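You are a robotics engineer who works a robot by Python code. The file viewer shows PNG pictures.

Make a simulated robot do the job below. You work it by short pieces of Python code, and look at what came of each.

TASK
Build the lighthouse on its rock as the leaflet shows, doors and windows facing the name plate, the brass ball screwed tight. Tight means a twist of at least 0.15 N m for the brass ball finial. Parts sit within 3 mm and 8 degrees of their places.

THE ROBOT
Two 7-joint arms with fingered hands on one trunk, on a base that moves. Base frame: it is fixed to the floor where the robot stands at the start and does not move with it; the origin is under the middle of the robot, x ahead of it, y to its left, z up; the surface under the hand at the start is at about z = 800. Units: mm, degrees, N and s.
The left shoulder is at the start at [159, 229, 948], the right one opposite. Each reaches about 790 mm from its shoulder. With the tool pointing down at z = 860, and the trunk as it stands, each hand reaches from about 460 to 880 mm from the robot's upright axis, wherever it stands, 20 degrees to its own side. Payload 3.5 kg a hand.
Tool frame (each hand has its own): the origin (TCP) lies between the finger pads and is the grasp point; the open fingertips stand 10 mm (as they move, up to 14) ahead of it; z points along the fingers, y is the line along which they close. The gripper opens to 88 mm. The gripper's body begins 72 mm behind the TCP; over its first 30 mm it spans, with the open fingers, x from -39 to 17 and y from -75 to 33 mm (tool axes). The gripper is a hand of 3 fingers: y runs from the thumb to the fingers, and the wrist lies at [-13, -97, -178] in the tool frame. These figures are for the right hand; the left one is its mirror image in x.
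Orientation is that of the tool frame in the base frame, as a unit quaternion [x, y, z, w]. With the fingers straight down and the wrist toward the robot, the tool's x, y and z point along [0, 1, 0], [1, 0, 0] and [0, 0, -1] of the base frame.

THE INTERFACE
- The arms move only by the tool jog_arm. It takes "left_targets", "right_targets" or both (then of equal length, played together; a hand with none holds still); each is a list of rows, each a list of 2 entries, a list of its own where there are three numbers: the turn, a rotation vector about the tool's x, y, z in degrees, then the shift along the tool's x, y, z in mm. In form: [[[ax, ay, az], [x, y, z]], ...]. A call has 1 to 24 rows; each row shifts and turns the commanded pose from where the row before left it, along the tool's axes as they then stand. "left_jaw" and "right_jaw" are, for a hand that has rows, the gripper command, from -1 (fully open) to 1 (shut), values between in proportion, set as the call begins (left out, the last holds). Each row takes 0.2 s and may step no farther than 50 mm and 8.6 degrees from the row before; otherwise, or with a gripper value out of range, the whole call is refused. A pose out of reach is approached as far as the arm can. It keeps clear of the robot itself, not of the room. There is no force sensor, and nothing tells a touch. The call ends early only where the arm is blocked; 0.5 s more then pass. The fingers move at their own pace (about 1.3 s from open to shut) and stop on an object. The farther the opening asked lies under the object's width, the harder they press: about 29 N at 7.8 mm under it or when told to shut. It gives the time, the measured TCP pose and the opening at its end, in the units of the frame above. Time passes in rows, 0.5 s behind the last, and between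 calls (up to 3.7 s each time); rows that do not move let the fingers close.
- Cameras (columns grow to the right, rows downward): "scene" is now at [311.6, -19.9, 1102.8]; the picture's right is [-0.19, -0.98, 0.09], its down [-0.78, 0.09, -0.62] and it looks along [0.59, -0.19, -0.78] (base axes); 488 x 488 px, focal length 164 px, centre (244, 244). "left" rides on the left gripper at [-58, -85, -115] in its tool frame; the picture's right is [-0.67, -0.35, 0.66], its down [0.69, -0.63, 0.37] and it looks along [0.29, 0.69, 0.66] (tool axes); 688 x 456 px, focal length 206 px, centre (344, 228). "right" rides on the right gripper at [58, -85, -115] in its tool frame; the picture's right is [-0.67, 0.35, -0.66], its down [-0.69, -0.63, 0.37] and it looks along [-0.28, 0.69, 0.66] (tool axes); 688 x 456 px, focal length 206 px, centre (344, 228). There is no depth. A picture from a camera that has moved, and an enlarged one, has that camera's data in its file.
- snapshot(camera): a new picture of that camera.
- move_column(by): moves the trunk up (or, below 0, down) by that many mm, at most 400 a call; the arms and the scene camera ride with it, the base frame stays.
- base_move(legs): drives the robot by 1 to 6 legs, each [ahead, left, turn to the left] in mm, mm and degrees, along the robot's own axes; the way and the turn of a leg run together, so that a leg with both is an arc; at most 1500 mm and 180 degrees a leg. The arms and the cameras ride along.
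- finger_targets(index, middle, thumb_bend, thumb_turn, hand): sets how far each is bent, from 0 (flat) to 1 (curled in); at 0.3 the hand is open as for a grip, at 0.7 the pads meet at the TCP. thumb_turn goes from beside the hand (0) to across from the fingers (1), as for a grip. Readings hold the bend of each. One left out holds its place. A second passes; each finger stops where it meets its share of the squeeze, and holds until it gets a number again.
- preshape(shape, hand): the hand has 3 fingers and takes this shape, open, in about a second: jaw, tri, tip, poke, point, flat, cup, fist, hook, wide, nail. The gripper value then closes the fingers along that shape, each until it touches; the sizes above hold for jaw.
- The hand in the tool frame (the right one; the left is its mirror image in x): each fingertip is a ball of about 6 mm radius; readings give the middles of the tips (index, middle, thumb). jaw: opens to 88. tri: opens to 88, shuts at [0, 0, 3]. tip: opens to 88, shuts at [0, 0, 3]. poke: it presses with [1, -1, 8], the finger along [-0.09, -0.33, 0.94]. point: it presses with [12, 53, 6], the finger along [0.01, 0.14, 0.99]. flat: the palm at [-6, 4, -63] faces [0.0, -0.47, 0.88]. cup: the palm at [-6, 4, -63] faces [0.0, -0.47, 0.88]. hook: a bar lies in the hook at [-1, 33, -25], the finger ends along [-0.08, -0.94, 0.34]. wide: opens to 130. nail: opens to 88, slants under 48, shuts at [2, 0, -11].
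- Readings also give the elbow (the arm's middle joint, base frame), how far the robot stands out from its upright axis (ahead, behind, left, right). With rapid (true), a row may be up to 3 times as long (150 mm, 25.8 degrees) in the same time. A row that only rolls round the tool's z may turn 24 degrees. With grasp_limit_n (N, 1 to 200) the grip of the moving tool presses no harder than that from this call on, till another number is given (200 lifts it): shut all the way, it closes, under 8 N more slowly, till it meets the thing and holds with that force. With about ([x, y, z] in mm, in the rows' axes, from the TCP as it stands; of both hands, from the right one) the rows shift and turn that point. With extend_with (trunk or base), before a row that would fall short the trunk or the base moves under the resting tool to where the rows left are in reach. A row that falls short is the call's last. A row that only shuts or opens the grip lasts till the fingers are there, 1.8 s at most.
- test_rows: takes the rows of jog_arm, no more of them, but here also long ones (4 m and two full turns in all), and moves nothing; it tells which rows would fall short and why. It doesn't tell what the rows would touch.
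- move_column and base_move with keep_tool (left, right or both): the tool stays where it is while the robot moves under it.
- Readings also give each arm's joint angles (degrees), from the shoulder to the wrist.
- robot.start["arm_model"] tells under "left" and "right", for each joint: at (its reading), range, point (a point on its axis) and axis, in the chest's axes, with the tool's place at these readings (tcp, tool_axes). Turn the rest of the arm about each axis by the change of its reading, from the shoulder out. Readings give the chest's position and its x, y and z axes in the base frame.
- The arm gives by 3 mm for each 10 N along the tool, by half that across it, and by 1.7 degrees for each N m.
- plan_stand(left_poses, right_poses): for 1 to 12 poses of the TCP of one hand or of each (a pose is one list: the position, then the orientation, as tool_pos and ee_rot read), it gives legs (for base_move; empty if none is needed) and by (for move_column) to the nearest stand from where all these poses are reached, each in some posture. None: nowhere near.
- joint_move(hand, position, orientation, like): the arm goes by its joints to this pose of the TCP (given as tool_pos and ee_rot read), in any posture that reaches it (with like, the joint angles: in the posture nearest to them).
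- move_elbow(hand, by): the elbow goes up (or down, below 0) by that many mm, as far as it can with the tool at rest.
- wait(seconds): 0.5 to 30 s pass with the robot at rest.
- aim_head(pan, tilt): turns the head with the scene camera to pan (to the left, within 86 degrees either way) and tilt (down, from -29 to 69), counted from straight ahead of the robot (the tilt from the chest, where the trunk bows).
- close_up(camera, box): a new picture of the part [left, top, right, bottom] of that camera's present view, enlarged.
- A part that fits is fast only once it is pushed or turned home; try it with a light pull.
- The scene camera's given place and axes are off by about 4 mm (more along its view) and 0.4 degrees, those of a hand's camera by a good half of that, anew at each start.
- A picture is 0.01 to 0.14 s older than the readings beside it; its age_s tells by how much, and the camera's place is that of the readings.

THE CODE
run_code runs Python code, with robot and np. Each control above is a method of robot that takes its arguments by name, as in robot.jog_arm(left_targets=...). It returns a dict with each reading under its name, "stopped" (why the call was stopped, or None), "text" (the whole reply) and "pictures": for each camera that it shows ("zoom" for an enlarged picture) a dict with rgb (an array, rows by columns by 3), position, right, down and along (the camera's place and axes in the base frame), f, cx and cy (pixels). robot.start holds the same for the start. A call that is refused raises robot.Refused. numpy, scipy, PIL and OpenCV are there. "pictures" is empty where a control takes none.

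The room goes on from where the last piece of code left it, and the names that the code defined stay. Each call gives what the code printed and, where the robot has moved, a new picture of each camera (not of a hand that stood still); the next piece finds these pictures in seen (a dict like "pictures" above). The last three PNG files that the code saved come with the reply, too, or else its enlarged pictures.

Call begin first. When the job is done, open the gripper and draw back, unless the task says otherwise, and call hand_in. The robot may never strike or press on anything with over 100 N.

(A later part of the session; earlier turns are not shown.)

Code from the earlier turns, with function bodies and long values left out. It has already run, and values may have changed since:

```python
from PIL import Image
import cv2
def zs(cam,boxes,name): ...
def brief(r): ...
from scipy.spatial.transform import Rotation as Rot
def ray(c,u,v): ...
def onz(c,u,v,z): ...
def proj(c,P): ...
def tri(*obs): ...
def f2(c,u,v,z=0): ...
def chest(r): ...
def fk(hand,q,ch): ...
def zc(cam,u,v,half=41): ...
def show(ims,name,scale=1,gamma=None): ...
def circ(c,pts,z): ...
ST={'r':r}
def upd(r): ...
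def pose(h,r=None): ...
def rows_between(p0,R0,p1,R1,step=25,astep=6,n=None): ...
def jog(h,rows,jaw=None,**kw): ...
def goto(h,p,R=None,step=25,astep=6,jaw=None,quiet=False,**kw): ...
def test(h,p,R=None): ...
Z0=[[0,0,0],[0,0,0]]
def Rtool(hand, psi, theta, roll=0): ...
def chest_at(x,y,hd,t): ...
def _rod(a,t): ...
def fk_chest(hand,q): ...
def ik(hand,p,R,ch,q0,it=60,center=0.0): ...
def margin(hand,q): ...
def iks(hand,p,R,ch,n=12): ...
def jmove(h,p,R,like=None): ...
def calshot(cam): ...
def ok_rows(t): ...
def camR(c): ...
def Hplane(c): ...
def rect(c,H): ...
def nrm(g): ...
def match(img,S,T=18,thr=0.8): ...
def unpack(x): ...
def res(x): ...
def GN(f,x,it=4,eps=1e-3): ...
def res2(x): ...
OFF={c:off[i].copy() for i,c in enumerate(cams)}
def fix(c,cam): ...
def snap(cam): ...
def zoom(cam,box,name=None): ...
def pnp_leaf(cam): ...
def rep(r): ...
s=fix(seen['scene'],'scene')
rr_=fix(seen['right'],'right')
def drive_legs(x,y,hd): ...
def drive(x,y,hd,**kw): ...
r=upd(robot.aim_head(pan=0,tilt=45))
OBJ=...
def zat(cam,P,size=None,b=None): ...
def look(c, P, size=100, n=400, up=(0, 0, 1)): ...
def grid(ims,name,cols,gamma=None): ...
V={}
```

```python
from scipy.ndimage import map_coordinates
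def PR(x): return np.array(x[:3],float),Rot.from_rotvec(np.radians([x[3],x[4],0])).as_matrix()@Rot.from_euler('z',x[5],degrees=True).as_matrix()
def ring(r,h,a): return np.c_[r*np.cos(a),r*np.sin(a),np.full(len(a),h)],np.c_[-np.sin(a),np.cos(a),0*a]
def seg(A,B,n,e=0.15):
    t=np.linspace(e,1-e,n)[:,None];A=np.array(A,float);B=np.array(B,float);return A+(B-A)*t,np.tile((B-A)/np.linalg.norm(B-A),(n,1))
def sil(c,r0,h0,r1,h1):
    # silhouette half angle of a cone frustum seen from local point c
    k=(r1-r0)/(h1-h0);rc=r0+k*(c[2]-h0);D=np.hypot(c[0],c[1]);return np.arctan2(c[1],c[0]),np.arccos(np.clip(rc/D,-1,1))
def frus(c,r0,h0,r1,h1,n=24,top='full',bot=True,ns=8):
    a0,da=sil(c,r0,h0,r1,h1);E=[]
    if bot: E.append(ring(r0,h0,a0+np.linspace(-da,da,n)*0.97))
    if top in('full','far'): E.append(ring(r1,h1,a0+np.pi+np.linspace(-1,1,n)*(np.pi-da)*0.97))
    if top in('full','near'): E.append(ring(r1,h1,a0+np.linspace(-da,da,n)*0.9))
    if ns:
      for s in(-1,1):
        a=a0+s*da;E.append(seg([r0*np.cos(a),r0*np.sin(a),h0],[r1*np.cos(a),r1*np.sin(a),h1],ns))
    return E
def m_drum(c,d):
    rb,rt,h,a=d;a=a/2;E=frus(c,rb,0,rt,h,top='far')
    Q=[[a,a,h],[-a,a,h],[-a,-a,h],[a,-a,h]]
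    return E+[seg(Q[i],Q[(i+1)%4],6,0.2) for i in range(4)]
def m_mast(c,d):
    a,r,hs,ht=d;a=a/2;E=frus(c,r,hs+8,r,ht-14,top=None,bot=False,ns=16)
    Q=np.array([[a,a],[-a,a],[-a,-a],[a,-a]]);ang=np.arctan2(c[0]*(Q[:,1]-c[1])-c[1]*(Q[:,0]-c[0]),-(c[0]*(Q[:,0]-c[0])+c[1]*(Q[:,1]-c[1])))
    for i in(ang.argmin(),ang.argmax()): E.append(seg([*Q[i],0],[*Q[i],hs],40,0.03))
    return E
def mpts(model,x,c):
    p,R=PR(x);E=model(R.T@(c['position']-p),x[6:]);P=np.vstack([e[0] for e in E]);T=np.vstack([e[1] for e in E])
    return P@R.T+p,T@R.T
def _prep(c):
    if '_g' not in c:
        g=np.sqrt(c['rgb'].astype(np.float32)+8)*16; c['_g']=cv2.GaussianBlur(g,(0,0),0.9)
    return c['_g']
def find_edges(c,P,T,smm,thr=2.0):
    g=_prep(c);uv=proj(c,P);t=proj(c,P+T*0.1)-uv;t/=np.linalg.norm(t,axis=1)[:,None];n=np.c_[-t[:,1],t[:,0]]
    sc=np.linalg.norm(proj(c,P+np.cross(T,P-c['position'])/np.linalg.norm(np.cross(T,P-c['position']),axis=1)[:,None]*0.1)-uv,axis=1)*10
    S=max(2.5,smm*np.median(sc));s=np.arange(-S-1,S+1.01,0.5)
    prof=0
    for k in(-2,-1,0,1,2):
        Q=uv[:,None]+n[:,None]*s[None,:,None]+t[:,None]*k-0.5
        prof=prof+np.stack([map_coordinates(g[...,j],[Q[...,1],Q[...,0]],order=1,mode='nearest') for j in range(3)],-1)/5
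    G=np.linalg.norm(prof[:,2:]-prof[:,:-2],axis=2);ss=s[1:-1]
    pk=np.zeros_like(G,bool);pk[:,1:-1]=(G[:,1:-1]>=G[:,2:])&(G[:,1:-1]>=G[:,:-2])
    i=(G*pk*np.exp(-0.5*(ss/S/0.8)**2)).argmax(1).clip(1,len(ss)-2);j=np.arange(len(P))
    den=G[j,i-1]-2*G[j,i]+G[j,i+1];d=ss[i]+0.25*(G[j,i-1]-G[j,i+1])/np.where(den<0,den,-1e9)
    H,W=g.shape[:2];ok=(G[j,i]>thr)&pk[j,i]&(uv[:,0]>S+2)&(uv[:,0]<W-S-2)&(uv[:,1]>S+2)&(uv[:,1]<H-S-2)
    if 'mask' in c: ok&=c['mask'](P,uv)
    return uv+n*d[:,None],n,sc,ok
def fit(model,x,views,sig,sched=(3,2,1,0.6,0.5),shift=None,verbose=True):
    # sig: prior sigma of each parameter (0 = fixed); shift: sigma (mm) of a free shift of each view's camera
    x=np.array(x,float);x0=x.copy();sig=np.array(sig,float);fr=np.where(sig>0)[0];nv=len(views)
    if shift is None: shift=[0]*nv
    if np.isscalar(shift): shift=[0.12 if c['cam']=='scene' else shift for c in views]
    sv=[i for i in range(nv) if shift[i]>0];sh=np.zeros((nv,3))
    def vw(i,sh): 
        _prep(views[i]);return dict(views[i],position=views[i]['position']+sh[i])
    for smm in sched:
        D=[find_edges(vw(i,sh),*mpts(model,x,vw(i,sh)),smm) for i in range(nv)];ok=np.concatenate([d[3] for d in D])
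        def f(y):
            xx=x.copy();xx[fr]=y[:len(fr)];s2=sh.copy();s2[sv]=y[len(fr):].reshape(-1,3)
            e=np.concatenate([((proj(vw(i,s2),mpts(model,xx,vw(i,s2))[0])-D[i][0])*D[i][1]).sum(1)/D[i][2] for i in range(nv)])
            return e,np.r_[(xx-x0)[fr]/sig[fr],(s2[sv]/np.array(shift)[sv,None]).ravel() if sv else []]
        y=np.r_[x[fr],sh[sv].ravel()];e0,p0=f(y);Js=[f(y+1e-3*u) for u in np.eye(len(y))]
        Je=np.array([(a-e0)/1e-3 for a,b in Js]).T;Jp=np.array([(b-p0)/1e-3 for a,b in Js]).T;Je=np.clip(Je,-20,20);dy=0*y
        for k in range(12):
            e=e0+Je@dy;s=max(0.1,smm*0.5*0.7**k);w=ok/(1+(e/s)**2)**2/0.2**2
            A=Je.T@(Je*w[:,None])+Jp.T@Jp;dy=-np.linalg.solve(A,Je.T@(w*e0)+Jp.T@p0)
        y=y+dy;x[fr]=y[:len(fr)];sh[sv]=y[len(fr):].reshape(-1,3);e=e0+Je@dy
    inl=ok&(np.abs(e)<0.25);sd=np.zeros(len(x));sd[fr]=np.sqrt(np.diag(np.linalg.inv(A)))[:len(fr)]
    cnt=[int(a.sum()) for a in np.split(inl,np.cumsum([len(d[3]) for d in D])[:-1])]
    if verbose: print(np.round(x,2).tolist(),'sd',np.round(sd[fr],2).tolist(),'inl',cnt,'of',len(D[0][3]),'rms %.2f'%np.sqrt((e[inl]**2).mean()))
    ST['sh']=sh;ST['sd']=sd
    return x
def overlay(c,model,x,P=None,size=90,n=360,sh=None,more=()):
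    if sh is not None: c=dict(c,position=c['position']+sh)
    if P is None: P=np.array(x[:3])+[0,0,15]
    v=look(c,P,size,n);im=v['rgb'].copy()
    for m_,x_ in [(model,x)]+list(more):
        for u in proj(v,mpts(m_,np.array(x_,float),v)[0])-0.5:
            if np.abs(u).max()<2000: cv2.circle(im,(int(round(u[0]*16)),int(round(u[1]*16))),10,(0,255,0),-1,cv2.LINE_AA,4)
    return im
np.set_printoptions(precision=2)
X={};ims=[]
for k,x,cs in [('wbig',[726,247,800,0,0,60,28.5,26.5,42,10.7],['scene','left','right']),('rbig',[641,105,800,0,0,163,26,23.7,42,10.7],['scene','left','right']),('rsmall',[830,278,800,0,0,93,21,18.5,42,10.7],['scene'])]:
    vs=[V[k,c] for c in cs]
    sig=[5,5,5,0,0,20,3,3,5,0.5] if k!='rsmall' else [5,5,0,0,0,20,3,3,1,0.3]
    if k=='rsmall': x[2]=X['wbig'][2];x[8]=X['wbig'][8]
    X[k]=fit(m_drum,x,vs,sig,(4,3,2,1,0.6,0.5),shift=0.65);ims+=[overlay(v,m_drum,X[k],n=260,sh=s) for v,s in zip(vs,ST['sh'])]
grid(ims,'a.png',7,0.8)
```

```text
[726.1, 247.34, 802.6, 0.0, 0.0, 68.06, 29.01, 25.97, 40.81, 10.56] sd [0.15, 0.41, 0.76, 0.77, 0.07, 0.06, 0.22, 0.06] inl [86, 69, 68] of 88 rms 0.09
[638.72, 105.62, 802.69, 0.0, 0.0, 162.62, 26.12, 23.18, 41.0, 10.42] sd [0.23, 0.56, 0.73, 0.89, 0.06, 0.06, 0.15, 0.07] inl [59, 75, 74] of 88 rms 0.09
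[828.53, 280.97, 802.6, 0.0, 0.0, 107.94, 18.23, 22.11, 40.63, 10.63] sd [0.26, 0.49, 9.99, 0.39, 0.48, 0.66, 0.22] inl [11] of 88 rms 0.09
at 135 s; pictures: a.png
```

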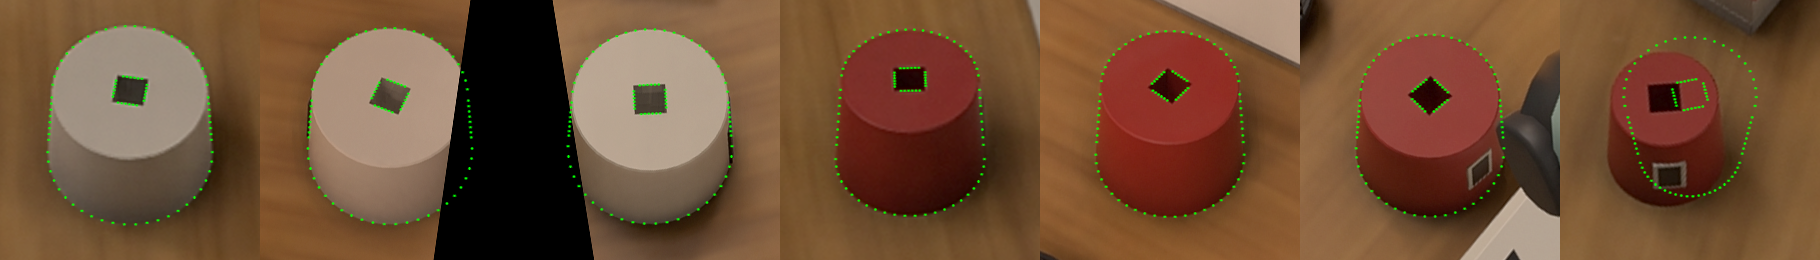

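```python
X['rsmall']=fit(m_drum,[836,282,802.6,0,0,96,20.4,17.7,41,10.6],[V['rsmall','scene']],[5,5,0,0,0,20,2,2,1,0.3],(3,2,1,.6,.5))
Lt={c:look(V['mtop',c],OBJ['mtop'],100,400) for c in ['scene','left','right']};Lr={c:look(V['rock',c],OBJ['rock'],220,400) for c in ['scene','left','right']}
print('tip',tri((Lt['scene'],199,78),(Lt['left'],204,88),(Lt['right'],186,89)))
print('thread end',tri((Lt['scene'],199,124),(Lt['left'],204,132),(Lt['right'],186,134)))
print('shoulder',tri((Lt['scene'],199,318),(Lt['left'],204,310),(Lt['right'],186,314)))
print('base',tri((Lr['scene'],216,232),(Lr['left'],249,229),(Lr['right'],173,241)))
print('peg1',tri((Lr['scene'],188,153),(Lr['left'],165,158),(Lr['right'],210,151)))
print('peg2',tri((Lr['scene'],177,123),(Lr['left'],130,131),(Lr['right'],226,117)))
vs=[];
for cam in ['scene','left','right']:
    vs.append(zat(cam,[695,-66,950],270))
XM=fit(m_mast,[694,-66,822,0,0,183,10,3,175,250],vs,[3,3,0,1,1,5,1,.5,0,0],(3,2,1,.6,.5),shift=0.65)
grid([overlay(v,m_mast,XM,[695,-66,950],260,500,s) for v,s in zip(vs,ST['sh'])],'a.png',3,0.8)
```

```text
[836.79, 283.42, 802.6, 0.0, 0.0, 99.98, 20.64, 17.8, 41.35, 10.4] sd [0.04, 0.11, 1.21, 0.07, 0.08, 0.22, 0.09] inl [81] of 88 rms 0.08
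tip (array([ 695.41,  -62.43, 1071.11]), [0.6, 0.9, 0.7])
thread end (array([ 695.41,  -62.33, 1058.2 ]), [0.6, 0.8, 0.9])
shoulder (array([ 695.49,  -61.94, 1001.91]), [1.3, 0.7, 1.4])
base (array([695.16, -61.48, 829.24]), [0.9, 0.7, 0.7])
peg1 (array([ 700.57, -124.16,  835.11]), [0.7, 1.4, 1.0])
peg2 (array([ 702.65, -151.99,  835.34]), [0.5, 1.5, 1.2])
[694.33, -64.31, 822.0, 0.01, 0.02, 185.14, 9.7, 2.74, 175.0, 250.0] sd [0.19, 0.78, 0.04, 0.03, 0.55, 0.04, 0.03] inl [98, 111, 17] of 112 rms 0.07
at 135 s; pictures: a.png
```

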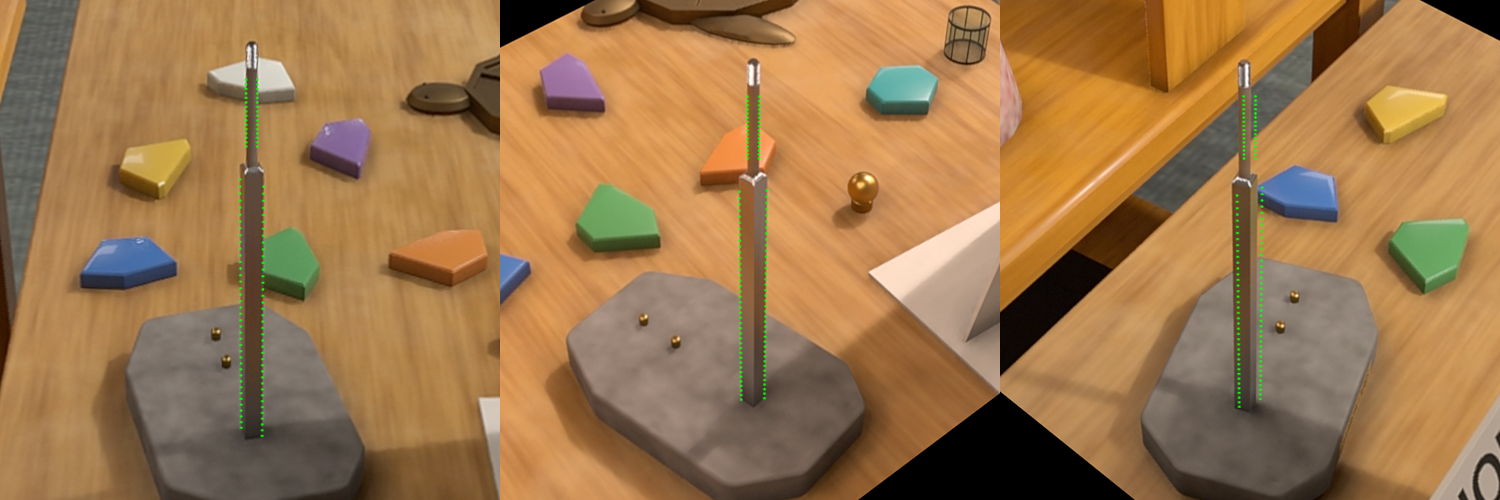

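```python
np.set_printoptions(precision=0)
s=snap('scene');rr_=snap('right');ll=snap('left')
print('gnome tip',tri((s,142,168),(rr_,116,236)),'gnome base',onz(s,160,210,825),'vase',onz(s,112,213,825),'flowers',tri((s,103,164),(rr_,68,234)))
print('leaflet back foot',onz(s,269,279,803),onz(s,254,213,803),'front',onz(s,315,276,803),'top',tri((rr_,306,219),(ll,502,235)))
print('upright foot',onz(s,190,196,825),'top',tri((s,153,33),(rr_,127,61)))
print('table',onz(s,193,307,803),onz(s,352,291,803),'shelf table',onz(s,189,238,825),onz(s,0,250,825))
from scipy.spatial import ConvexHull,cKDTree
def sheet(A,B,C,D,st=12):
    A,B,C,D=map(lambda v:np.array(v,float),(A,B,C,D));n=int(max(np.linalg.norm(B-A),np.linalg.norm(C-D))/st)+2;m=int(max(np.linalg.norm(D-A),np.linalg.norm(C-B))/st)+2
    u,v=np.meshgrid(np.linspace(0,1,n),np.linspace(0,1,m));u=u.reshape(-1,1);v=v.reshape(-1,1);return (A*(1-u)+B*u)*(1-v)+(D*(1-u)+C*u)*v
def cyl(x,y,r,z0,z1,r1=None,st=8):
    r1=r if r1 is None else r1
    return np.array([[x+(r+(r1-r)*(z-z0)/(z1-z0))*np.cos(a),y+(r+(r1-r)*(z-z0)/(z1-z0))*np.sin(a),z] for z in np.linspace(z0,z1,int((z1-z0)/st)+2) for a in np.linspace(0,6.28,int(6.28*max(r,r1)/st)+4)])
TL,TRr=[575,322,1058],[511,-96,1058]
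OB={'leaflet':np.vstack([sheet(TL,TRr,[358,-74,803],[424,348,803]),sheet(TL,TRr,[550,-104,803],[616,318,803]),sheet(TL,TL,[616,318,803],[424,348,803]),sheet(TRr,TRr,[550,-104,803],[358,-74,803])]),
 'table':sheet([315,435,803],[907,341,803],[665,-1160,803],[75,-1065,803],20),
 'shelftable':sheet([902,-4,825],[1900,-160,825],[1790,-880,825],[790,-730,825],25),
 'gnome':np.vstack([cyl(1005,-205,65,825,950),cyl(1010,-205,65,950,1090,10),cyl(1190,-240,110,825,1150,st=15)]),
 'upright':sheet([880,-290,825],[860,-440,825],[860,-440,1480],[880,-290,1480],20)}
OT={k:cKDTree(v) for k,v in OB.items()}
def spheres(hand,q,ch):
    p,R,pts=fk(hand,q,ch);sx=1 if hand=='right' else -1;S=[]
    for a,b,r in [(pts[1],pts[3],62),(pts[3],pts[5],55),(pts[5],pts[6],50),(pts[6],p+R@[-11*sx,-35,-95],45)]:
        for t in np.linspace(0,1,7): S.append([*(a+(b-a)*t),r])
    S.append([*(p+R@[62*sx,-92,-122]),35])
    return np.array(S)
def clear(hand,q,ch):
    S=spheres(hand,q,ch);d={k:(t.query(S[:,:3])[0]-S[:,3]).min() for k,t in OT.items()};k=min(d,key=d.get);return round(d[k]),k
QN=[85,45,-40,92,90,-75,100]
def evalp(hand,poses,base,t,q0=QN):
    ch=chest_at(*base,t);q=q0;out=[]
    for p,R in poses:
        q,ok=ik(hand,np.array(p,float),R,ch,q,it=40,center=20)
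        out.append((q,round(margin(hand,q)) if ok else -99,clear(hand,q,ch),fk(hand,q,ch)[2][3]))
    return out
for base in [(830,660,-100),(900,620,-100),(900,620,-115),(780,660,-90)]:
  for t in [150,220]:
    for psi in [-175,-200]:
        o=evalp('left',[([695,-62,z],Rtool('left',psi,45)) for z in (1105,975,850)],base,t)
        print(base,t,psi,[(a[1],a[2],int(a[0][3]),int(a[0][5]),int(a[3][2])) for a in o])
```

```text
gnome tip (array([1032., -226., 1051.]), [1.4, 1.4]) gnome base [1039. -223.  825.] vase [1280. -260.  825.] flowers (array([1201., -303., 1050.]), [2.0, 2.0])
leaflet back foot [613. 308. 803.] [546. -95. 803.] front [428. 344. 803.] top (array([ 513.,  -91., 1067.]), [1.2, 1.2])
upright foot [ 875. -315.  825.] top (array([ 858., -439., 1418.]), [3.3, 3.3])
table [912. 340. 803.] [325. 438. 803.] shelf table [901.  24. 825.] [1679. -112.  825.]
(830, 660, -100) 150 -175 [(54, (219, 'leaflet'), 59, -76, 1092), (51, (167, 'leaflet'), 67, -67, 1003), (45, (61, 'table'), 63, -53, 934)]
(830, 660, -100) 150 -200 [(29, (211, 'upright'), 30, -81, 1112), (42, (163, 'gnome'), 44, -73, 1010), (36, (62, 'table'), 37, -60, 959)]
(830, 660, -100) 220 -175 [(48, (219, 'leaflet'), 53, -64, 1135), (45, (167, 'leaflet'), 53, -51, 1063), (33, (61, 'table'), 34, -29, 1025)]
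(830, 660, -100) 220 -200 [(-99, (217, 'gnome'), 5, -68, 1202), (-99, (168, 'gnome'), 16, -60, 1108), (-99, (61, 'table'), 19, -48, 1037)]
(900, 620, -100) 150 -175 [(46, (219, 'leaflet'), 59, -78, 1097), (42, (167, 'leaflet'), 67, -72, 999), (36, (61, 'table'), 63, -58, 927)]
(900, 620, -100) 150 -200 [(37, (211, 'upright'), 38, -76, 1103), (40, (163, 'gnome'), 50, -66, 1012), (36, (62, 'table'), 44, -51, 957)]
(900, 620, -100) 220 -175 [(41, (219, 'leaflet'), 53, -66, 1139), (37, (167, 'leaflet'), 53, -54, 1062), (29, (61, 'table'), 35, -32, 1023)]
(900, 620, -100) 220 -200 [(21, (211, 'upright'), 23, -66, 1167), (21, (163, 'gnome'), 23, -54, 1096), (-99, (56, 'table'), 4, -39, 1067)]
(900, 620, -115) 150 -175 [(51, (213, 'gnome'), 83, -88, 1084), (54, (156, 'shelftable'), 90, -85, 962), (47, (61, 'table'), 86, -73, 867)]
(900, 620, -115) 150 -200 [(68, (199, 'gnome'), 70, -80, 1070), (66, (157, 'gnome'), 77, -68, 987), (60, (62, 'table'), 73, -55, 921)]
(900, 620, -115) 220 -175 [(58, (219, 'leaflet'), 79, -81, 1102), (51, (167, 'leaflet'), 79, -72, 997), (42, (61, 'table'), 68, -53, 942)]
(900, 620, -115) 220 -200 [(63, (209, 'gnome'), 65, -71, 1109), (57, (163, 'gnome'), 65, -59, 1033), (48, (62, 'table'), 51, -45, 983)]
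(780, 660, -90) 150 -175 [(43, (219, 'leaflet'), 47, -71, 1104), (43, (167, 'leaflet'), 56, -60, 1020), (39, (61, 'table'), 51, -44, 963)]
(780, 660, -90) 150 -200 [(-99, (222, 'gnome'), 4, -76, 1163), (9, (165, 'gnome'), 10, -70, 1084), (-99, (62, 'table'), 5, -57, 1033)]
(780, 660, -90) 220 -175 [(36, (219, 'leaflet'), 37, -59, 1154), (35, (167, 'leaflet'), 37, -44, 1086), (-99, (56, 'table'), 17, -24, 1046)]
(780, 660, -90) 220 -200 [(-99, (224, 'leaflet'), 4, -68, 1195), (-99, (177, 'table'), 4, -58, 1130), (-99, (54, 'table'), 4, -48, 1065)]
at 135 s; pictures: none, as the robot has not moved
```

```python
OB['gnome']=np.vstack([cyl(1035,-222,65,825,950),cyl(1035,-222,65,950,1060,10),cyl(1240,-270,130,825,1130,st=15)]);OT['gnome']=cKDTree(OB['gnome'])
OB['shelftable']=sheet([901,24,825],[1900,-150,825],[1790,-880,825],[790,-730,825],25);OT['shelftable']=cKDTree(OB['shelftable'])
TL,TRr=[577,325,1067],[513,-93,1067]
OB['leaflet']=np.vstack([sheet(TL,TRr,[358,-74,803],[426,346,803]),sheet(TL,TRr,[548,-100,803],[615,312,803]),sheet(TL,TL,[615,312,803],[426,346,803]),sheet(TRr,TRr,[548,-100,803],[358,-74,803])]);OT['leaflet']=cKDTree(OB['leaflet'])
def search(hand,poses,xs,ys,hs,ts,top=6):
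    out=[]
    for x in xs:
      for y in ys:
        for h in hs:
          for t in ts:
            o=evalp(hand,poses,(x,y,h),t);m=min(a[1] for a in o)
            if m>0: out.append((m,(x,y,h,t),min(a[2] for a in o),[(a[0].astype(int).tolist(),int(a[3][2])) for a in o]))
    out.sort(key=lambda a:-a[0])
    for a in out[:top]: print(a)
R=Rtool('left',-130,45)
search('left',[([726,247,824],R),([726,247,1000],R)],[500,600,700,800],[740,800,860],[-70,-85,-100],[150,220])
print()
search('left',[([695,-62,z],Rtool('left',-193,45)) for z in (1105,850)],[850,920,1000,1080],[600,660],[-105,-115,-125],[150,220],10)
```

```text
(33, (500, 860, -85, 220), (36, 'table'), [([30, 17, -14, 91, 16, -67, 107], 879), ([45, 10, 0, 105, 32, -104, 105], 916)])
(31, (500, 860, -70, 220), (36, 'table'), [([46, 9, -29, 73, 15, -59, 108], 916), ([58, 8, -18, 88, 33, -91, 110], 962)])
(30, (500, 800, -70, 220), (36, 'table'), [([35, 11, -28, 90, 15, -67, 108], 881), ([49, 7, -16, 104, 35, -103, 112], 925)])
(30, (500, 860, -70, 150), (36, 'table'), [([51, 11, -25, 91, 24, -79, 111], 835), ([69, 7, -11, 96, 42, -111, 115], 906)])
(28, (500, 860, -85, 150), (36, 'table'), [([36, 18, -9, 107, 26, -88, 110], 802), ([59, 4, 9, 113, 39, -126, 108], 865)])
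(26, (500, 800, -70, 150), (36, 'table'), [([41, 11, -23, 106, 24, -88, 111], 803), ([62, 3, -8, 111, 45, -126, 119], 873)])

(67, (920, 660, -125, 150), (62, 'table'), [([86, 58, -31, 73, 92, -78, 88], 1075), ([57, 49, -30, 76, 69, -49, 77], 939)])
(65, (850, 660, -115, 150), (62, 'table'), [([89, 50, -30, 69, 94, -80, 81], 1072), ([61, 42, -29, 72, 75, -52, 66], 930)])
(65, (850, 660, -125, 220), (62, 'table'), [([66, 62, -27, 78, 92, -69, 79], 1110), ([44, 46, -27, 67, 76, -40, 55], 986)])
(63, (1000, 600, -125, 150), (62, 'table'), [([92, 50, -38, 77, 84, -80, 102], 1082), ([61, 40, -34, 80, 54, -56, 94], 924)])
(61, (920, 600, -115, 150), (62, 'table'), [([92, 47, -38, 78, 88, -79, 97], 1079), ([63, 38, -37, 81, 60, -54, 87], 926)])
(60, (850, 600, -115, 220), (62, 'table'), [([73, 52, -35, 84, 86, -69, 88], 1110), ([50, 39, -38, 74, 65, -40, 69], 980)])
(59, (850, 660, -125, 150), (62, 'table'), [([78, 69, -26, 81, 99, -78, 86], 1072), ([48, 58, -24, 84, 76, -48, 73], 941)])
(57, (850, 600, -105, 150), (62, 'table'), [([94, 40, -36, 74, 92, -78, 88], 1075), ([66, 33, -39, 78, 68, -53, 76], 926)])
(57, (920, 600, -125, 220), (62, 'table'), [([71, 57, -35, 87, 82, -70, 97], 1114), ([47, 42, -35, 77, 55, -41, 82], 978)])
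(56, (920, 660, -115, 150), (62, 'table'), [([95, 39, -31, 58, 87, -77, 80], 1082), ([69, 33, -33, 61, 70, -50, 67], 940)])
at 135 s; pictures: none, as the robot has not moved
```

```python
np.set_printoptions(precision=1)
drive(830,850,-100);drive(520,850,-82)
brief(upd(robot.move_column(by=-40)))
def state(h):
    r=ST['r'];return clear(h,r[h+'_joint angles'],chest(r))
def sim(h,p,R=None,n=10):
    # rough forecast of posture and clearance along a straight move
    r=ST['r'];p0,R0=pose(h);R=R0 if R is None else R;q=r[h+'_joint angles'];ch=chest(r);rv=Rot.from_matrix(R0.T@R).as_rotvec();worst=(999,'');mm=999
    for t in np.linspace(0,1,n+1)[1:]:
        q,ok=ik(h,p0+(np.asarray(p,float)-p0)*t,R0@Rot.from_rotvec(rv*t).as_matrix(),ch,q,it=20);worst=min(worst,clear(h,q,ch));mm=min(mm,margin(h,q) if ok else -99)
    return worst,round(mm),q.astype(int).tolist()
def go(h,p,R=None,minc=25,**kw):
    s=sim(h,p,R);t=test(h,p,R)
    if s[0][0]<minc or not ok_rows(t): raise RuntimeError(f'not moved: {s} {t["text"][:400]}')
    r=goto(h,p,R,**kw); print('   clearance',state(h)); return r
Rp=Rtool('left',-130,45)
go('left',[760,280,1080],Rtool('left',-135,45))
go('left',[735,257,950],Rp,jaw=-0.8)
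upd(robot.aim_head(pan=15,tilt=45));
```

```text
base [833.1, 848.4, -100.1] [567.0, 260.0, 580.0, 532.0]
base [519.2, 849.2, -82.0] [565.0, 248.0, 579.0, 533.0]
{'time': 141.8, 'stopped': None, 'left_tool_pos': [838.3, 386.5, 1230.9], 'left_ee_rot': [0.868, 0.257, -0.407, 0.119], 'left_gripper_width': 87.5, 'right_tool_pos': [344.2, 316.3, 1231.7], 'right_ee_rot': [0.899, -0.132, 0.413, 0.062], 'right_gripper_width': 87.8, 'trunk travel left (down, up)': [-227.0, 227.0], 'robot x, y, heading': [519.2, 849.2, -82.0], 'chest position': [522.2, 839.6, 1151.0]}
left at [ 760.5  276.4 1080. ] err [ 0.5 -3.6  0. ] rot err [-0.1 -0.  -0.2] w 87.5 q [71.8, 63.2, -47.9, 112.6, 67.2, -84.2, 142.9] elbow [999.2, 627.1, 1139.1]
   clearance (181, 'leaflet')
left at [733.6 256.7 950. ] err [-1.4 -0.3  0. ] rot err [-0.1 -0.  -0.2] w 80.7 q [62.4, 50.1, -55.7, 105.6, 44.6, -82.2, 152.6] elbow [965.3, 612.2, 1058.6]
   clearance (82, 'leaflet')
at 147 s; pictures: scene, right, left
```

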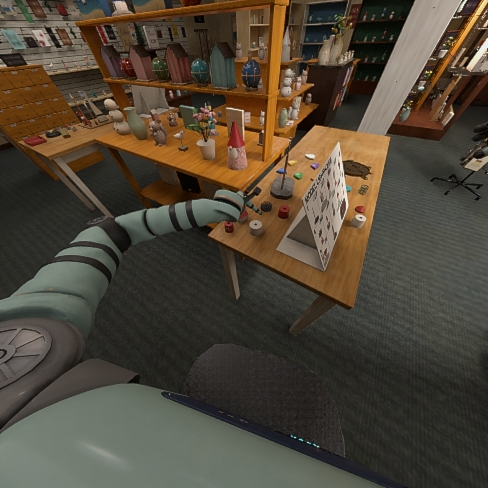

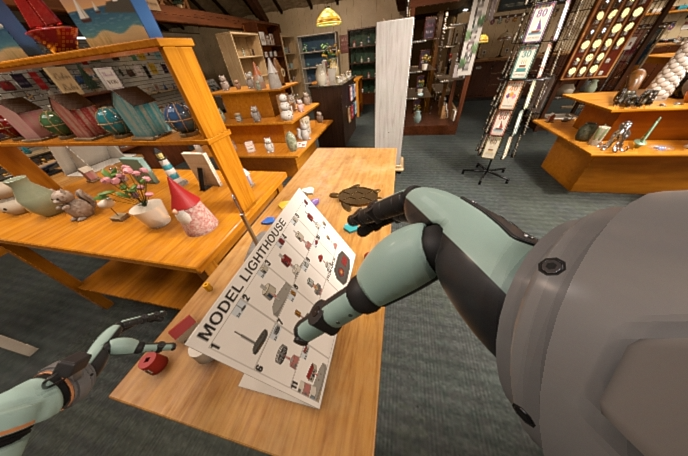

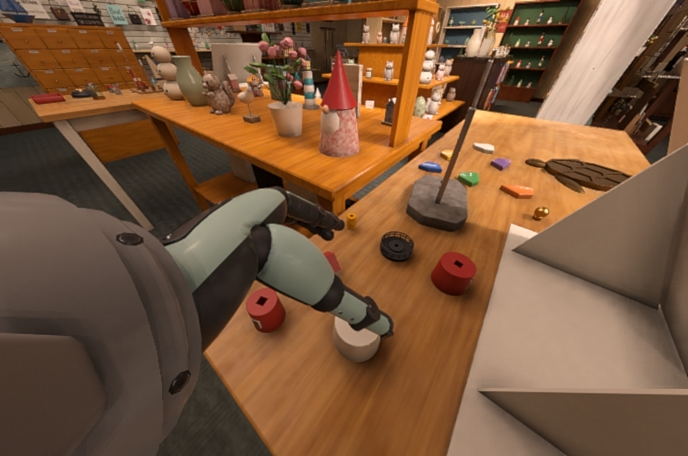

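```python
np.set_printoptions(precision=2)
def _orth(M): U,_,V_=np.linalg.svd(M);return U@V_
MNT={}
for h,sx in [('left',-1),('right',1)]:
    M=_orth(np.array([[-.6688,sx*.3489,-sx*.6565],[-sx*.6862,-.6294,.3645],[-sx*.2860,.6943,.6604]]).T)
    MNT[h]=(np.array([58.*sx,-85,-115])+M@OFF[h][:3],M@Rot.from_rotvec(np.radians(OFF[h][3:])).as_matrix())
def tool_of(c):
    t,M=MNT[c['cam']];R=camR(c)@M.T;return c['position']-R@t,R
def in_tool(c,P):
    p,R=tool_of(c);return R.T@(np.asarray(P,float)-p)
def drum_views(x,cs,size=90): return [zat(c,PR(x)[0]+PR(x)[1]@[0,0,20],size) for c in cs]
upd(robot.wait(seconds=0.5))
vs=drum_views(X['wbig'],['scene','left'])
x=fit(m_drum,X['wbig'],vs,[3,3,1,0,0,5,.3,.3,.5,.1],(5,3,2,1,.6,.5),shift=0.65);ims=[overlay(v,m_drum,x,sh=s) for v,s in zip(vs,ST['sh'])]
go('left',[x[0]+3,x[1]+4,880],Rp);upd(robot.wait(seconds=0.5))
vs+=drum_views(x,['left'])
x=fit(m_drum,x,vs,[3,3,1,0,0,5,.3,.3,.5,.1],(3,2,1,.6,.5),shift=0.65);ims+=[overlay(vs[2],m_drum,x,sh=ST['sh'][2])];print(ST['sh'])
X['wbig']=x
print(tool_of(vs[2])[0]+ST['sh'][2],pose('left')[0])
grid(ims,'a.png',3,0.8)
```

```text
[725.18, 246.6, 801.02, 0.0, 0.0, 68.09, 29.02, 25.99, 40.94, 10.57] sd [0.23, 0.58, 0.65, 1.85, 0.08, 0.08, 0.17, 0.09] inl [81, 35] of 88 rms 0.10
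left at [729.2 251.8 880.3] err [1.02 1.2  0.3 ] rot err [-0.06  0.01 -0.02] w 80.7 q [57.5, 45.4, -59.5, 98.6, 33.0, -74.2, 153.2] elbow [951.3, 615.9, 1025.9]
   clearance (68, 'leaflet')
[725.43, 245.77, 799.99, 0.0, 0.0, 68.26, 29.06, 26.01, 41.03, 10.61] sd [0.2, 0.45, 0.52, 1.21, 0.08, 0.07, 0.17, 0.07] inl [81, 38, 62] of 88 rms 0.11
[[-0.06 -0.03  0.  ]
 [ 0.88  0.91 -0.13]
 [ 0.79  0.02  0.55]]
[727.8  252.06 880.  ] [728.7 251.7 880.4]
at 150 s; pictures: scene, left, a.png
```

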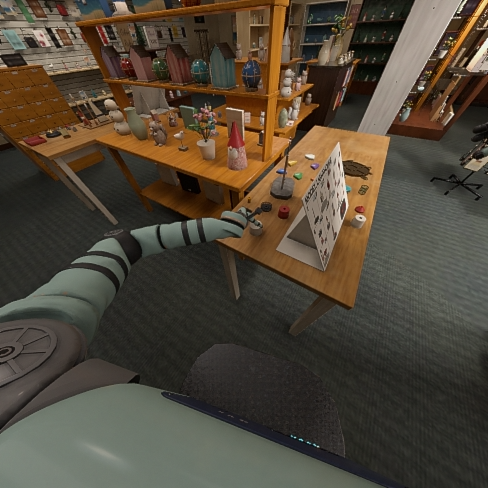

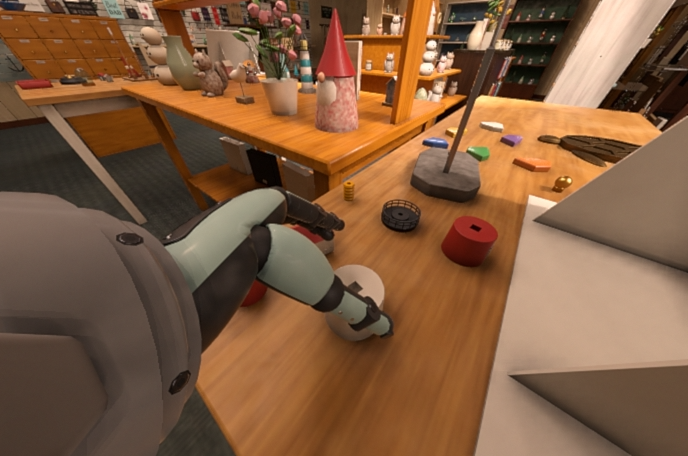

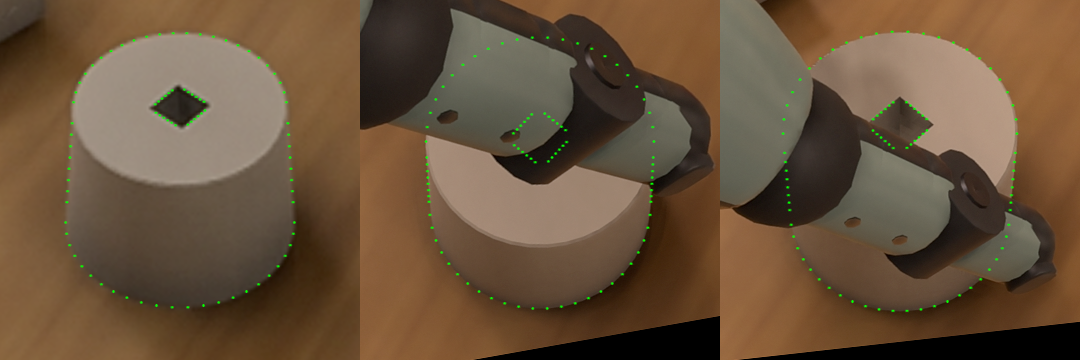

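```python
def fwd(psi): return np.array([np.cos(np.radians(psi)),np.sin(np.radians(psi)),0])
def tool_est(h):
    # mean of the two independent readings of the hand's pose
    c=snap(h);p,R=tool_of(c);p2,R2=pose(h);return (p+p2)/2,R
def mv(h,d,rot=None,about=None,step=8,astep=3,jaw=None,**kw):
    # relative move: d in the base frame, rot a rotation vector (degrees, base frame) about the point `about`
    p,R=tool_est(h);d=np.array(d,float);Rd=Rot.from_rotvec(np.radians(rot if rot is not None else [0,0,0])).as_matrix()
    p1=p+d if about is None else np.asarray(about,float)+Rd@(p-about)+d
    return jog(h,rows_between(p,R,p1,Rd@R,step,astep),jaw,**kw)
def to(h,p,R=None,step=8,astep=3,jaw=None,**kw):
    p0,R0=tool_est(h);r=jog(h,rows_between(p0,R0,np.asarray(p,float),R0 if R is None else R,step,astep),jaw,**kw)
    p1,R1=tool_est(h);print(h,'at',p1,'err',p1-p,'' if R is None else np.degrees(Rot.from_matrix(R1@R.T).as_rotvec()),'w',r[h+'_gripper_width'],'q',r[h+'_joint angles'],state(h));return r
g=np.array([x[0],x[1],825])-1.3*fwd(-130)
to('left',g+[0,0,30],Rp);to('left',g,Rp);r=upd(robot.wait(seconds=0.5))
vs=drum_views(x,['scene','left'],130)
x2=fit(m_drum,x,vs[1:],[3,3,3,0,0,5,0,0,0,0],(2,1,.6,.5))
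print('drum centre in tool',in_tool(vs[1],x2[:3]+[0,0,25]),r['left_fingertips'])
grid([overlay(v,m_drum,x2,size=130,n=450) for v in vs],'a.png',2,0.8)
```

```text
left at [726.16 246.19 856.76] err [-0.1  -0.58  1.76] [-0.2  -0.09  0.02] w 80.7 q [56.2, 42.8, -60.4, 94.2, 29.0, -70.7, 152.7] (62, 'leaflet')
left at [727.13 247.79 823.23] err [ 0.86  1.02 -1.77] [-0.04 -0.05 -0.04] w 80.7 q [52.5, 40.0, -59.7, 90.3, 23.5, -66.8, 151.6] (38, 'table')
[725.54, 245.83, 799.65, 0.0, 0.0, 68.09, 29.06, 26.01, 41.03, 10.61] sd [0.09, 0.18, 0.2, 1.28] inl [57] of 88 rms 0.07
drum centre in tool [-3.12  1.83  1.23] [[-4.9, 45.2, 3.9], [8.9, 46.7, 4.3], [-0.5, -46.3, 3.1]]
at 152 s; pictures: scene, left, a.png
```

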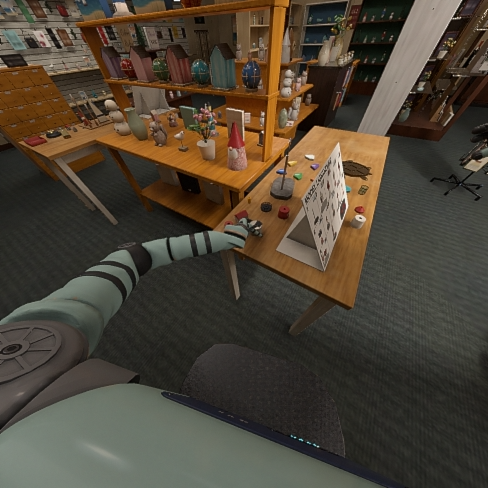

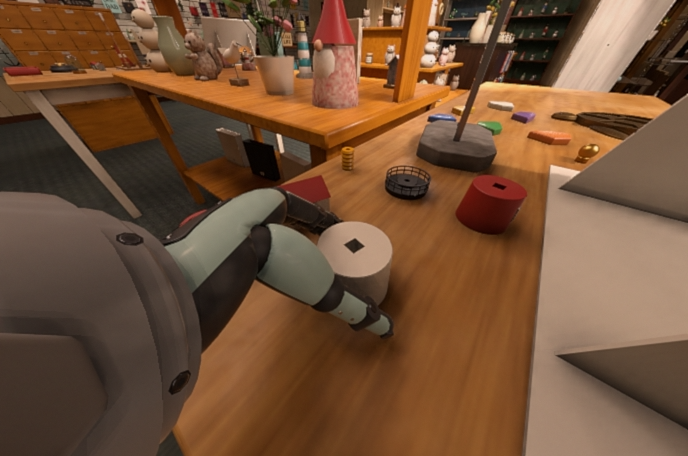

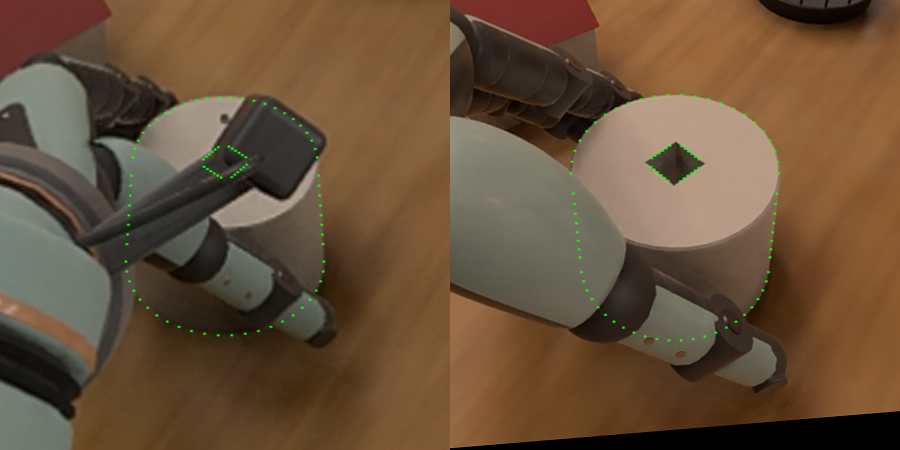

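```python
mv('left',Rp[:,1]*1.5-1.3*fwd(-130)+[0,0,4])
r=jog('left',[Z0],jaw=1,grasp_limit_n=12);r=jog('left',[Z0]*3);print(r['left_gripper_width'],r['left_fingertips'],r['left_bend'])
def held(h,model,x,size=100,sig=(3,3,3,3,3,5),sched=(3,2,1,.6,.5),hc=20):
    v=zat(h,PR(x)[0]+[0,0,hc],size);x=fit(model,x,[v],list(sig)+[0]*(len(x)-6),sched)
    p,R=tool_of(v);pp,RR=PR(x);G=(R.T@(pp-p),R.T@RR);print('  in tool',G[0]);return x,G,v
def xof(h,G,dims,tp=None):
    p,R=tp or tool_of(snap(h));RR=R@G[1];z=RR[:,2];ax=np.cross([0,0,1],z);an=np.arcsin(min(1,np.linalg.norm(ax)));rv=ax/(np.linalg.norm(ax)+1e-12)*an
    Y=Rot.from_rotvec(rv).as_matrix().T@RR
    return np.r_[p+R@G[0],np.degrees(rv[:2]),np.degrees(np.arctan2(Y[1,0],Y[0,0])),dims]
x3,G,v1=held('left',m_drum,x2)
r=mv('left',[0,0,25],step=6);r=upd(robot.wait(seconds=0.5));print(r['left_gripper_width'],r['left_fingertips'])
x4,G,v2=held('left',m_drum,xof('left',G,x3[6:]))
grid([overlay(v1,m_drum,x3,size=100,n=450),overlay(v2,m_drum,x4,size=100,n=450)],'a.png',2,0.8)
```

```text
54.1 [[-5.2, 33.6, 4.2], [8.3, 31.7, 3.4], [-1.3, -28.7, 2.3]] [0.43, 0.46, 0.5, 1.0]
[725.83, 243.34, 801.11, 1.21, 1.36, 68.03, 29.06, 26.01, 41.03, 10.61] sd [0.11, 0.26, 0.21, 0.23, 0.21, 1.31] inl [66] of 88 rms 0.08
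  in tool [15.58  1.72 21.75]
54.1 [[-5.2, 33.6, 4.2], [8.3, 31.7, 3.4], [-1.3, -28.7, 2.3]]
[726.99, 243.12, 825.91, 0.85, 1.62, 67.99, 29.06, 26.01, 41.03, 10.61] sd [0.1, 0.21, 0.19, 0.21, 0.18, 1.3] inl [67] of 88 rms 0.09
  in tool [15.59  1.92 22.17]
at 158 s; pictures: scene, left, a.png
```

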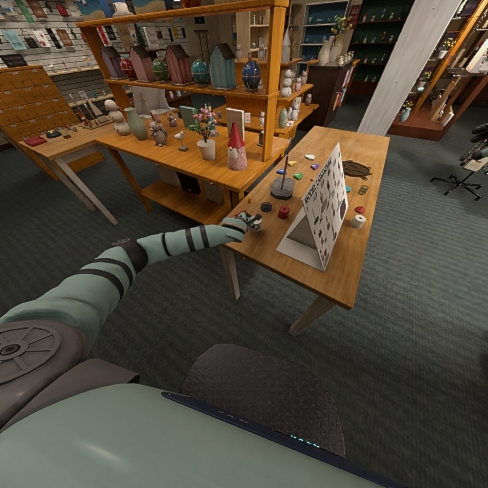

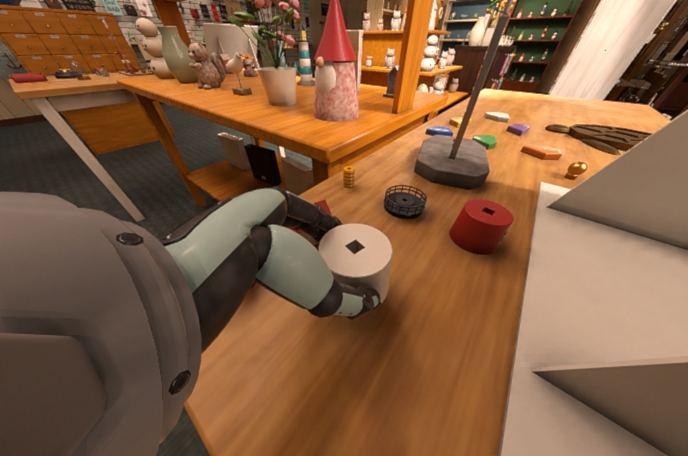

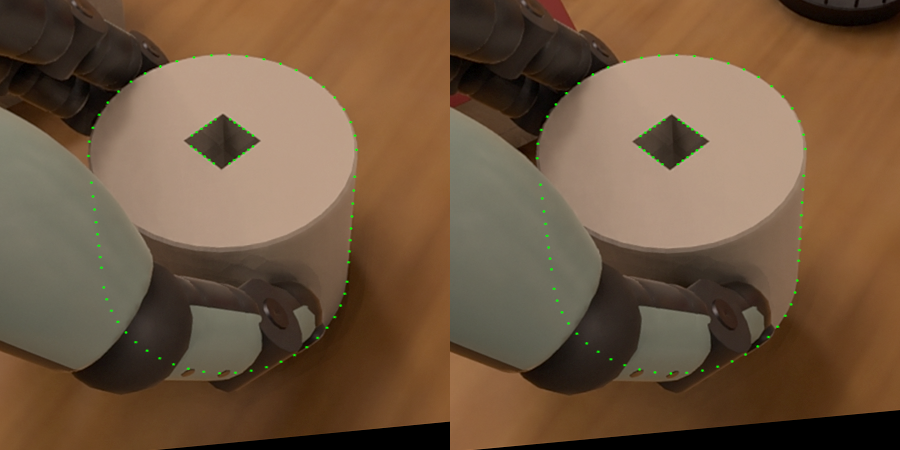

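```python
np.set_printoptions(precision=1)
Gw=G;dims=x4[6:]
go('left',[730,250,1000],Rp,step=20)
go('left',[800,330,1200],Rtool('left',-150,45),step=20)
for base in [(890,660,-115),(860,650,-112)]:
  for t in (200,230):
    print(base,t,[(a[1],a[2],int(a[0][3]),int(a[3][2])) for a in evalp('left',[([695,-62,z],Rtool('left',-193,45)) for z in (1105,850)],base,t)],
      [(a[1],a[2],a[0].astype(int).tolist(),int(a[3][2])) for a in evalp('right',[([470,50,1170],Rtool('right',-45,25))],base,t)])
drive(860,850,-113)
```

```text
left at [ 729.3  250.7 1003.2] err [-0.7  0.7  3.2] rot err [0.1 0.1 0. ] w 20.8 q [64.6, 48.4, -48.0, 105.7, 52.5, -89.7, 148.4] elbow [957.8, 600.6, 1067.0]
   clearance (96, 'leaflet')
left at [ 801.   327.3 1197.5] err [ 1.  -2.7 -2.5] rot err [ 0.2 -0.1  0. ] w 0.0 q [73.2, 75.6, -30.3, 109.9, 97.7, -81.7, 113.7] elbow [1031.3, 678.5, 1185.5]
   clearance (297, 'leaflet')
(890, 660, -115) 200 [(58, (221, 'upright'), 59, 1106), (49, (62, 'table'), 50, 981)] [(66, (132, 'leaflet'), [79, 43, -26, 71, 78, -60, 92], 1092)]
(890, 660, -115) 230 [(54, (221, 'upright'), 56, 1125), (34, (62, 'table'), 36, 1016)] [(64, (132, 'leaflet'), [75, 40, -27, 69, 77, -56, 88], 1110)]
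(860, 650, -112) 200 [(61, (221, 'upright'), 63, 1102), (52, (62, 'table'), 55, 975)] [(61, (132, 'leaflet'), [75, 47, -25, 83, 74, -63, 103], 1083)]
(860, 650, -112) 230 [(58, (221, 'upright'), 60, 1120), (40, (62, 'table'), 42, 1006)] [(63, (132, 'leaflet'), [70, 45, -26, 81, 71, -59, 100], 1097)]
base [857.9, 849.3, -112.9] [587.0, 249.0, 555.0, 539.0]
at 168 s; pictures: scene, right, left
```

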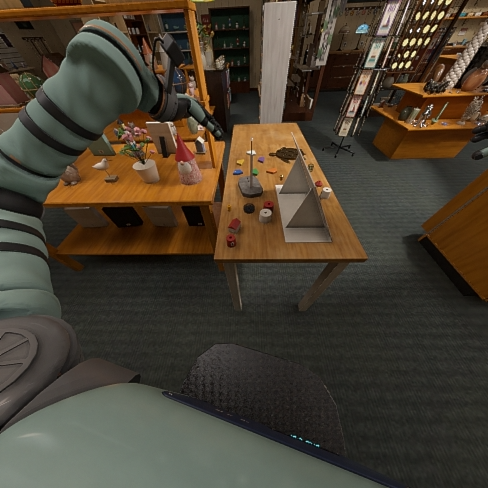

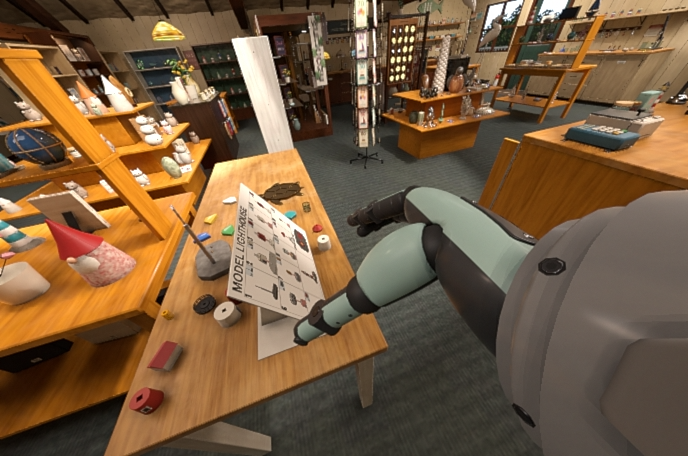

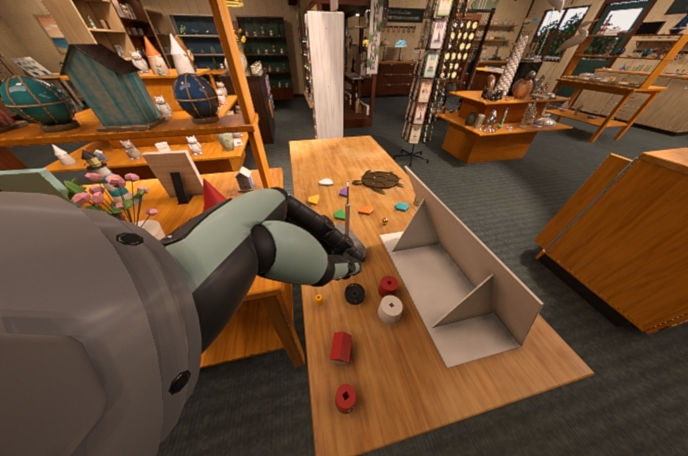

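```python
r=jog('left',[Z0],jaw=-1)
upd(robot.aim_head(pan=8,tilt=35));upd(robot.wait(seconds=0.5))
s=snap('scene');ll=snap('left');rr_=snap('right')
vs=[zat(c,[690,150,820],230) for c in ['scene','left','right']]
L=[look(v,[690,150,820],230,500) for v in vs]
grid(L,'a.png',3,0.8)
for k in ['rbig','rsmall']:
    x=fit(m_drum,X[k],drum_views(X[k],['scene','left']),[4,4,1,0,0,10,0,0,0,0],(5,3,2,1,.6),shift=.65);print(k,'was',X[k][:6])
```

```text
[638.52, 105.24, 801.36, 0.0, 0.0, 163.2, 26.12, 23.18, 41.0, 10.42] sd [0.21, 0.56, 0.47, 1.06] inl [53, 66] of 88 rms 0.09
rbig was [638.7 105.6 802.7   0.    0.  162.6]
[836.84, 283.3, 801.59, 0.0, 0.0, 100.58, 20.64, 17.8, 41.35, 10.4] sd [0.13, 0.38, 0.48, 1.08] inl [78, 78] of 88 rms 0.09
rsmall was [836.8 283.4 802.6   0.    0.  100. ]
at 170 s; pictures: scene, left, a.png
```

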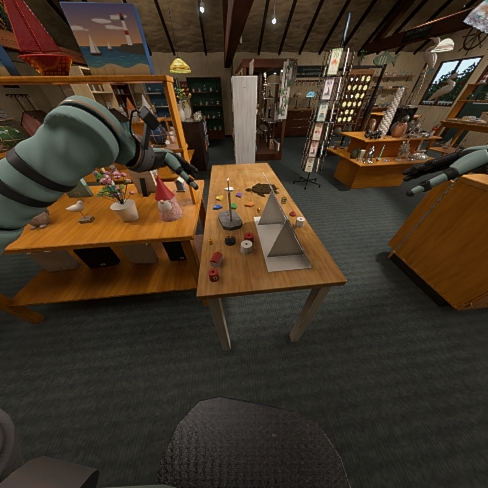

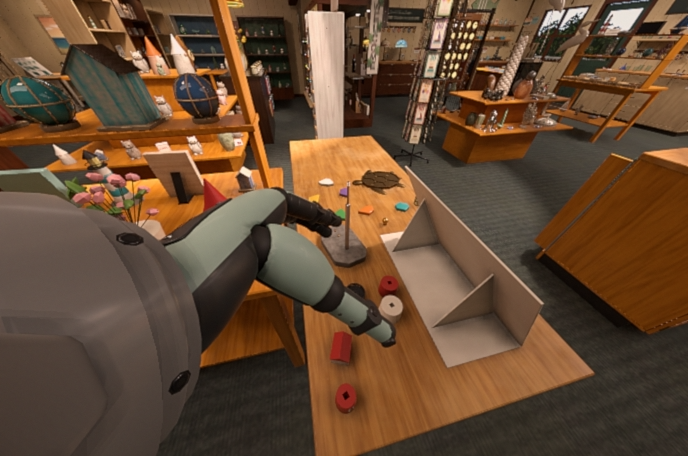

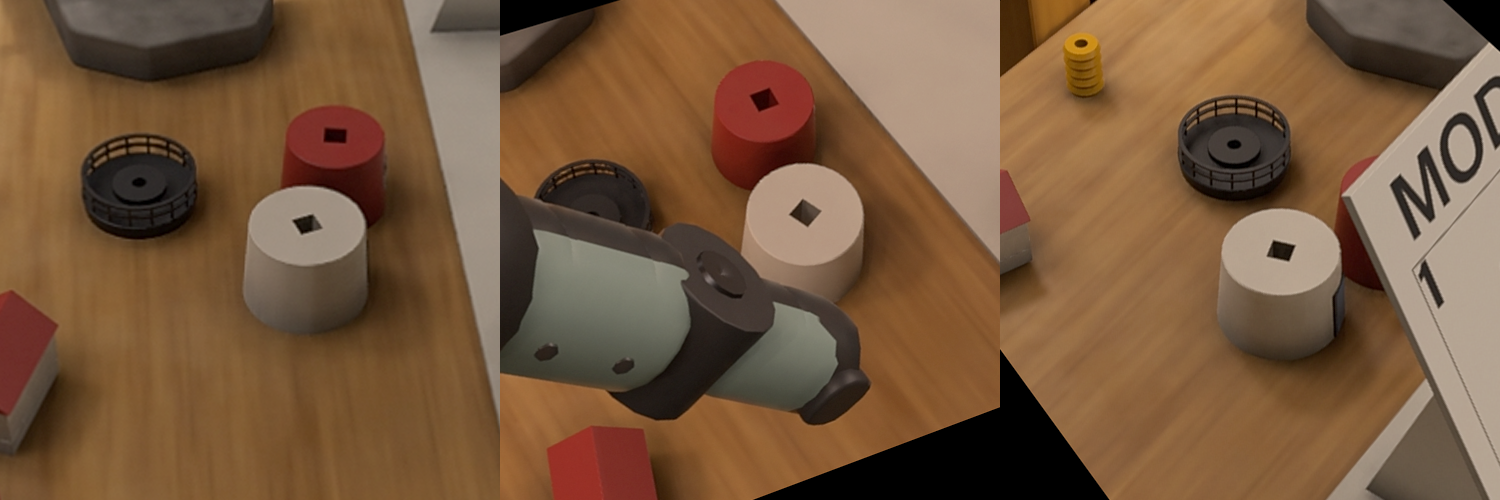

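```python
X['wbig_old']=X['wbig'].copy()
P=tri((L[0],306,224),(L[1],305,213),(L[2],280,251));print(P)
X['wbig']=fit(m_drum,[P[0][0],P[0][1],801,0,0,185,*dims],vs,[3,3,1,0,0,15,0,0,0,0],(3,2,1,.6,.5),shift=.65)
s=snap('scene');hd=ST['r']['robot x, y, heading'][2]
pt=s['position']+190*fwd(hd)+[0,0,-230]
xx=(s['position']-pt);xx/=np.linalg.norm(xx);zz=fwd(hd-90);Rv=np.c_[-xx,np.cross(zz,-xx),zz]
print(pt,Rv,sim('left',pt,Rv),test('left',pt,Rv)['text'][:200])
```

```text
(array([667.8, 162.7, 843.4]), [0.6, 0.8, 0.8])
[666.73, 162.43, 801.7, 0.0, 0.0, 188.92, 29.06, 26.01, 41.03, 10.61] sd [0.16, 0.41, 0.4, 1.33] inl [59, 56, 59] of 88 rms 0.12
[ 740.1  528.  1128.2] [[-0.2 -0.3 -0.9]
 [-0.6 -0.7  0.4]
 [-0.8  0.6  0. ]] ((236, 'table'), -99, [9, -5, -6, 141, 85, -61, 33]) every row is in reach
left fingertips at the last pose, as now bent (base frame): [[723.0, 496.0, 1165.0], [719.0, 488.0, 1154.0], [753.0, 565.0, 1096.0]]
at 170 s; pictures: scene
```

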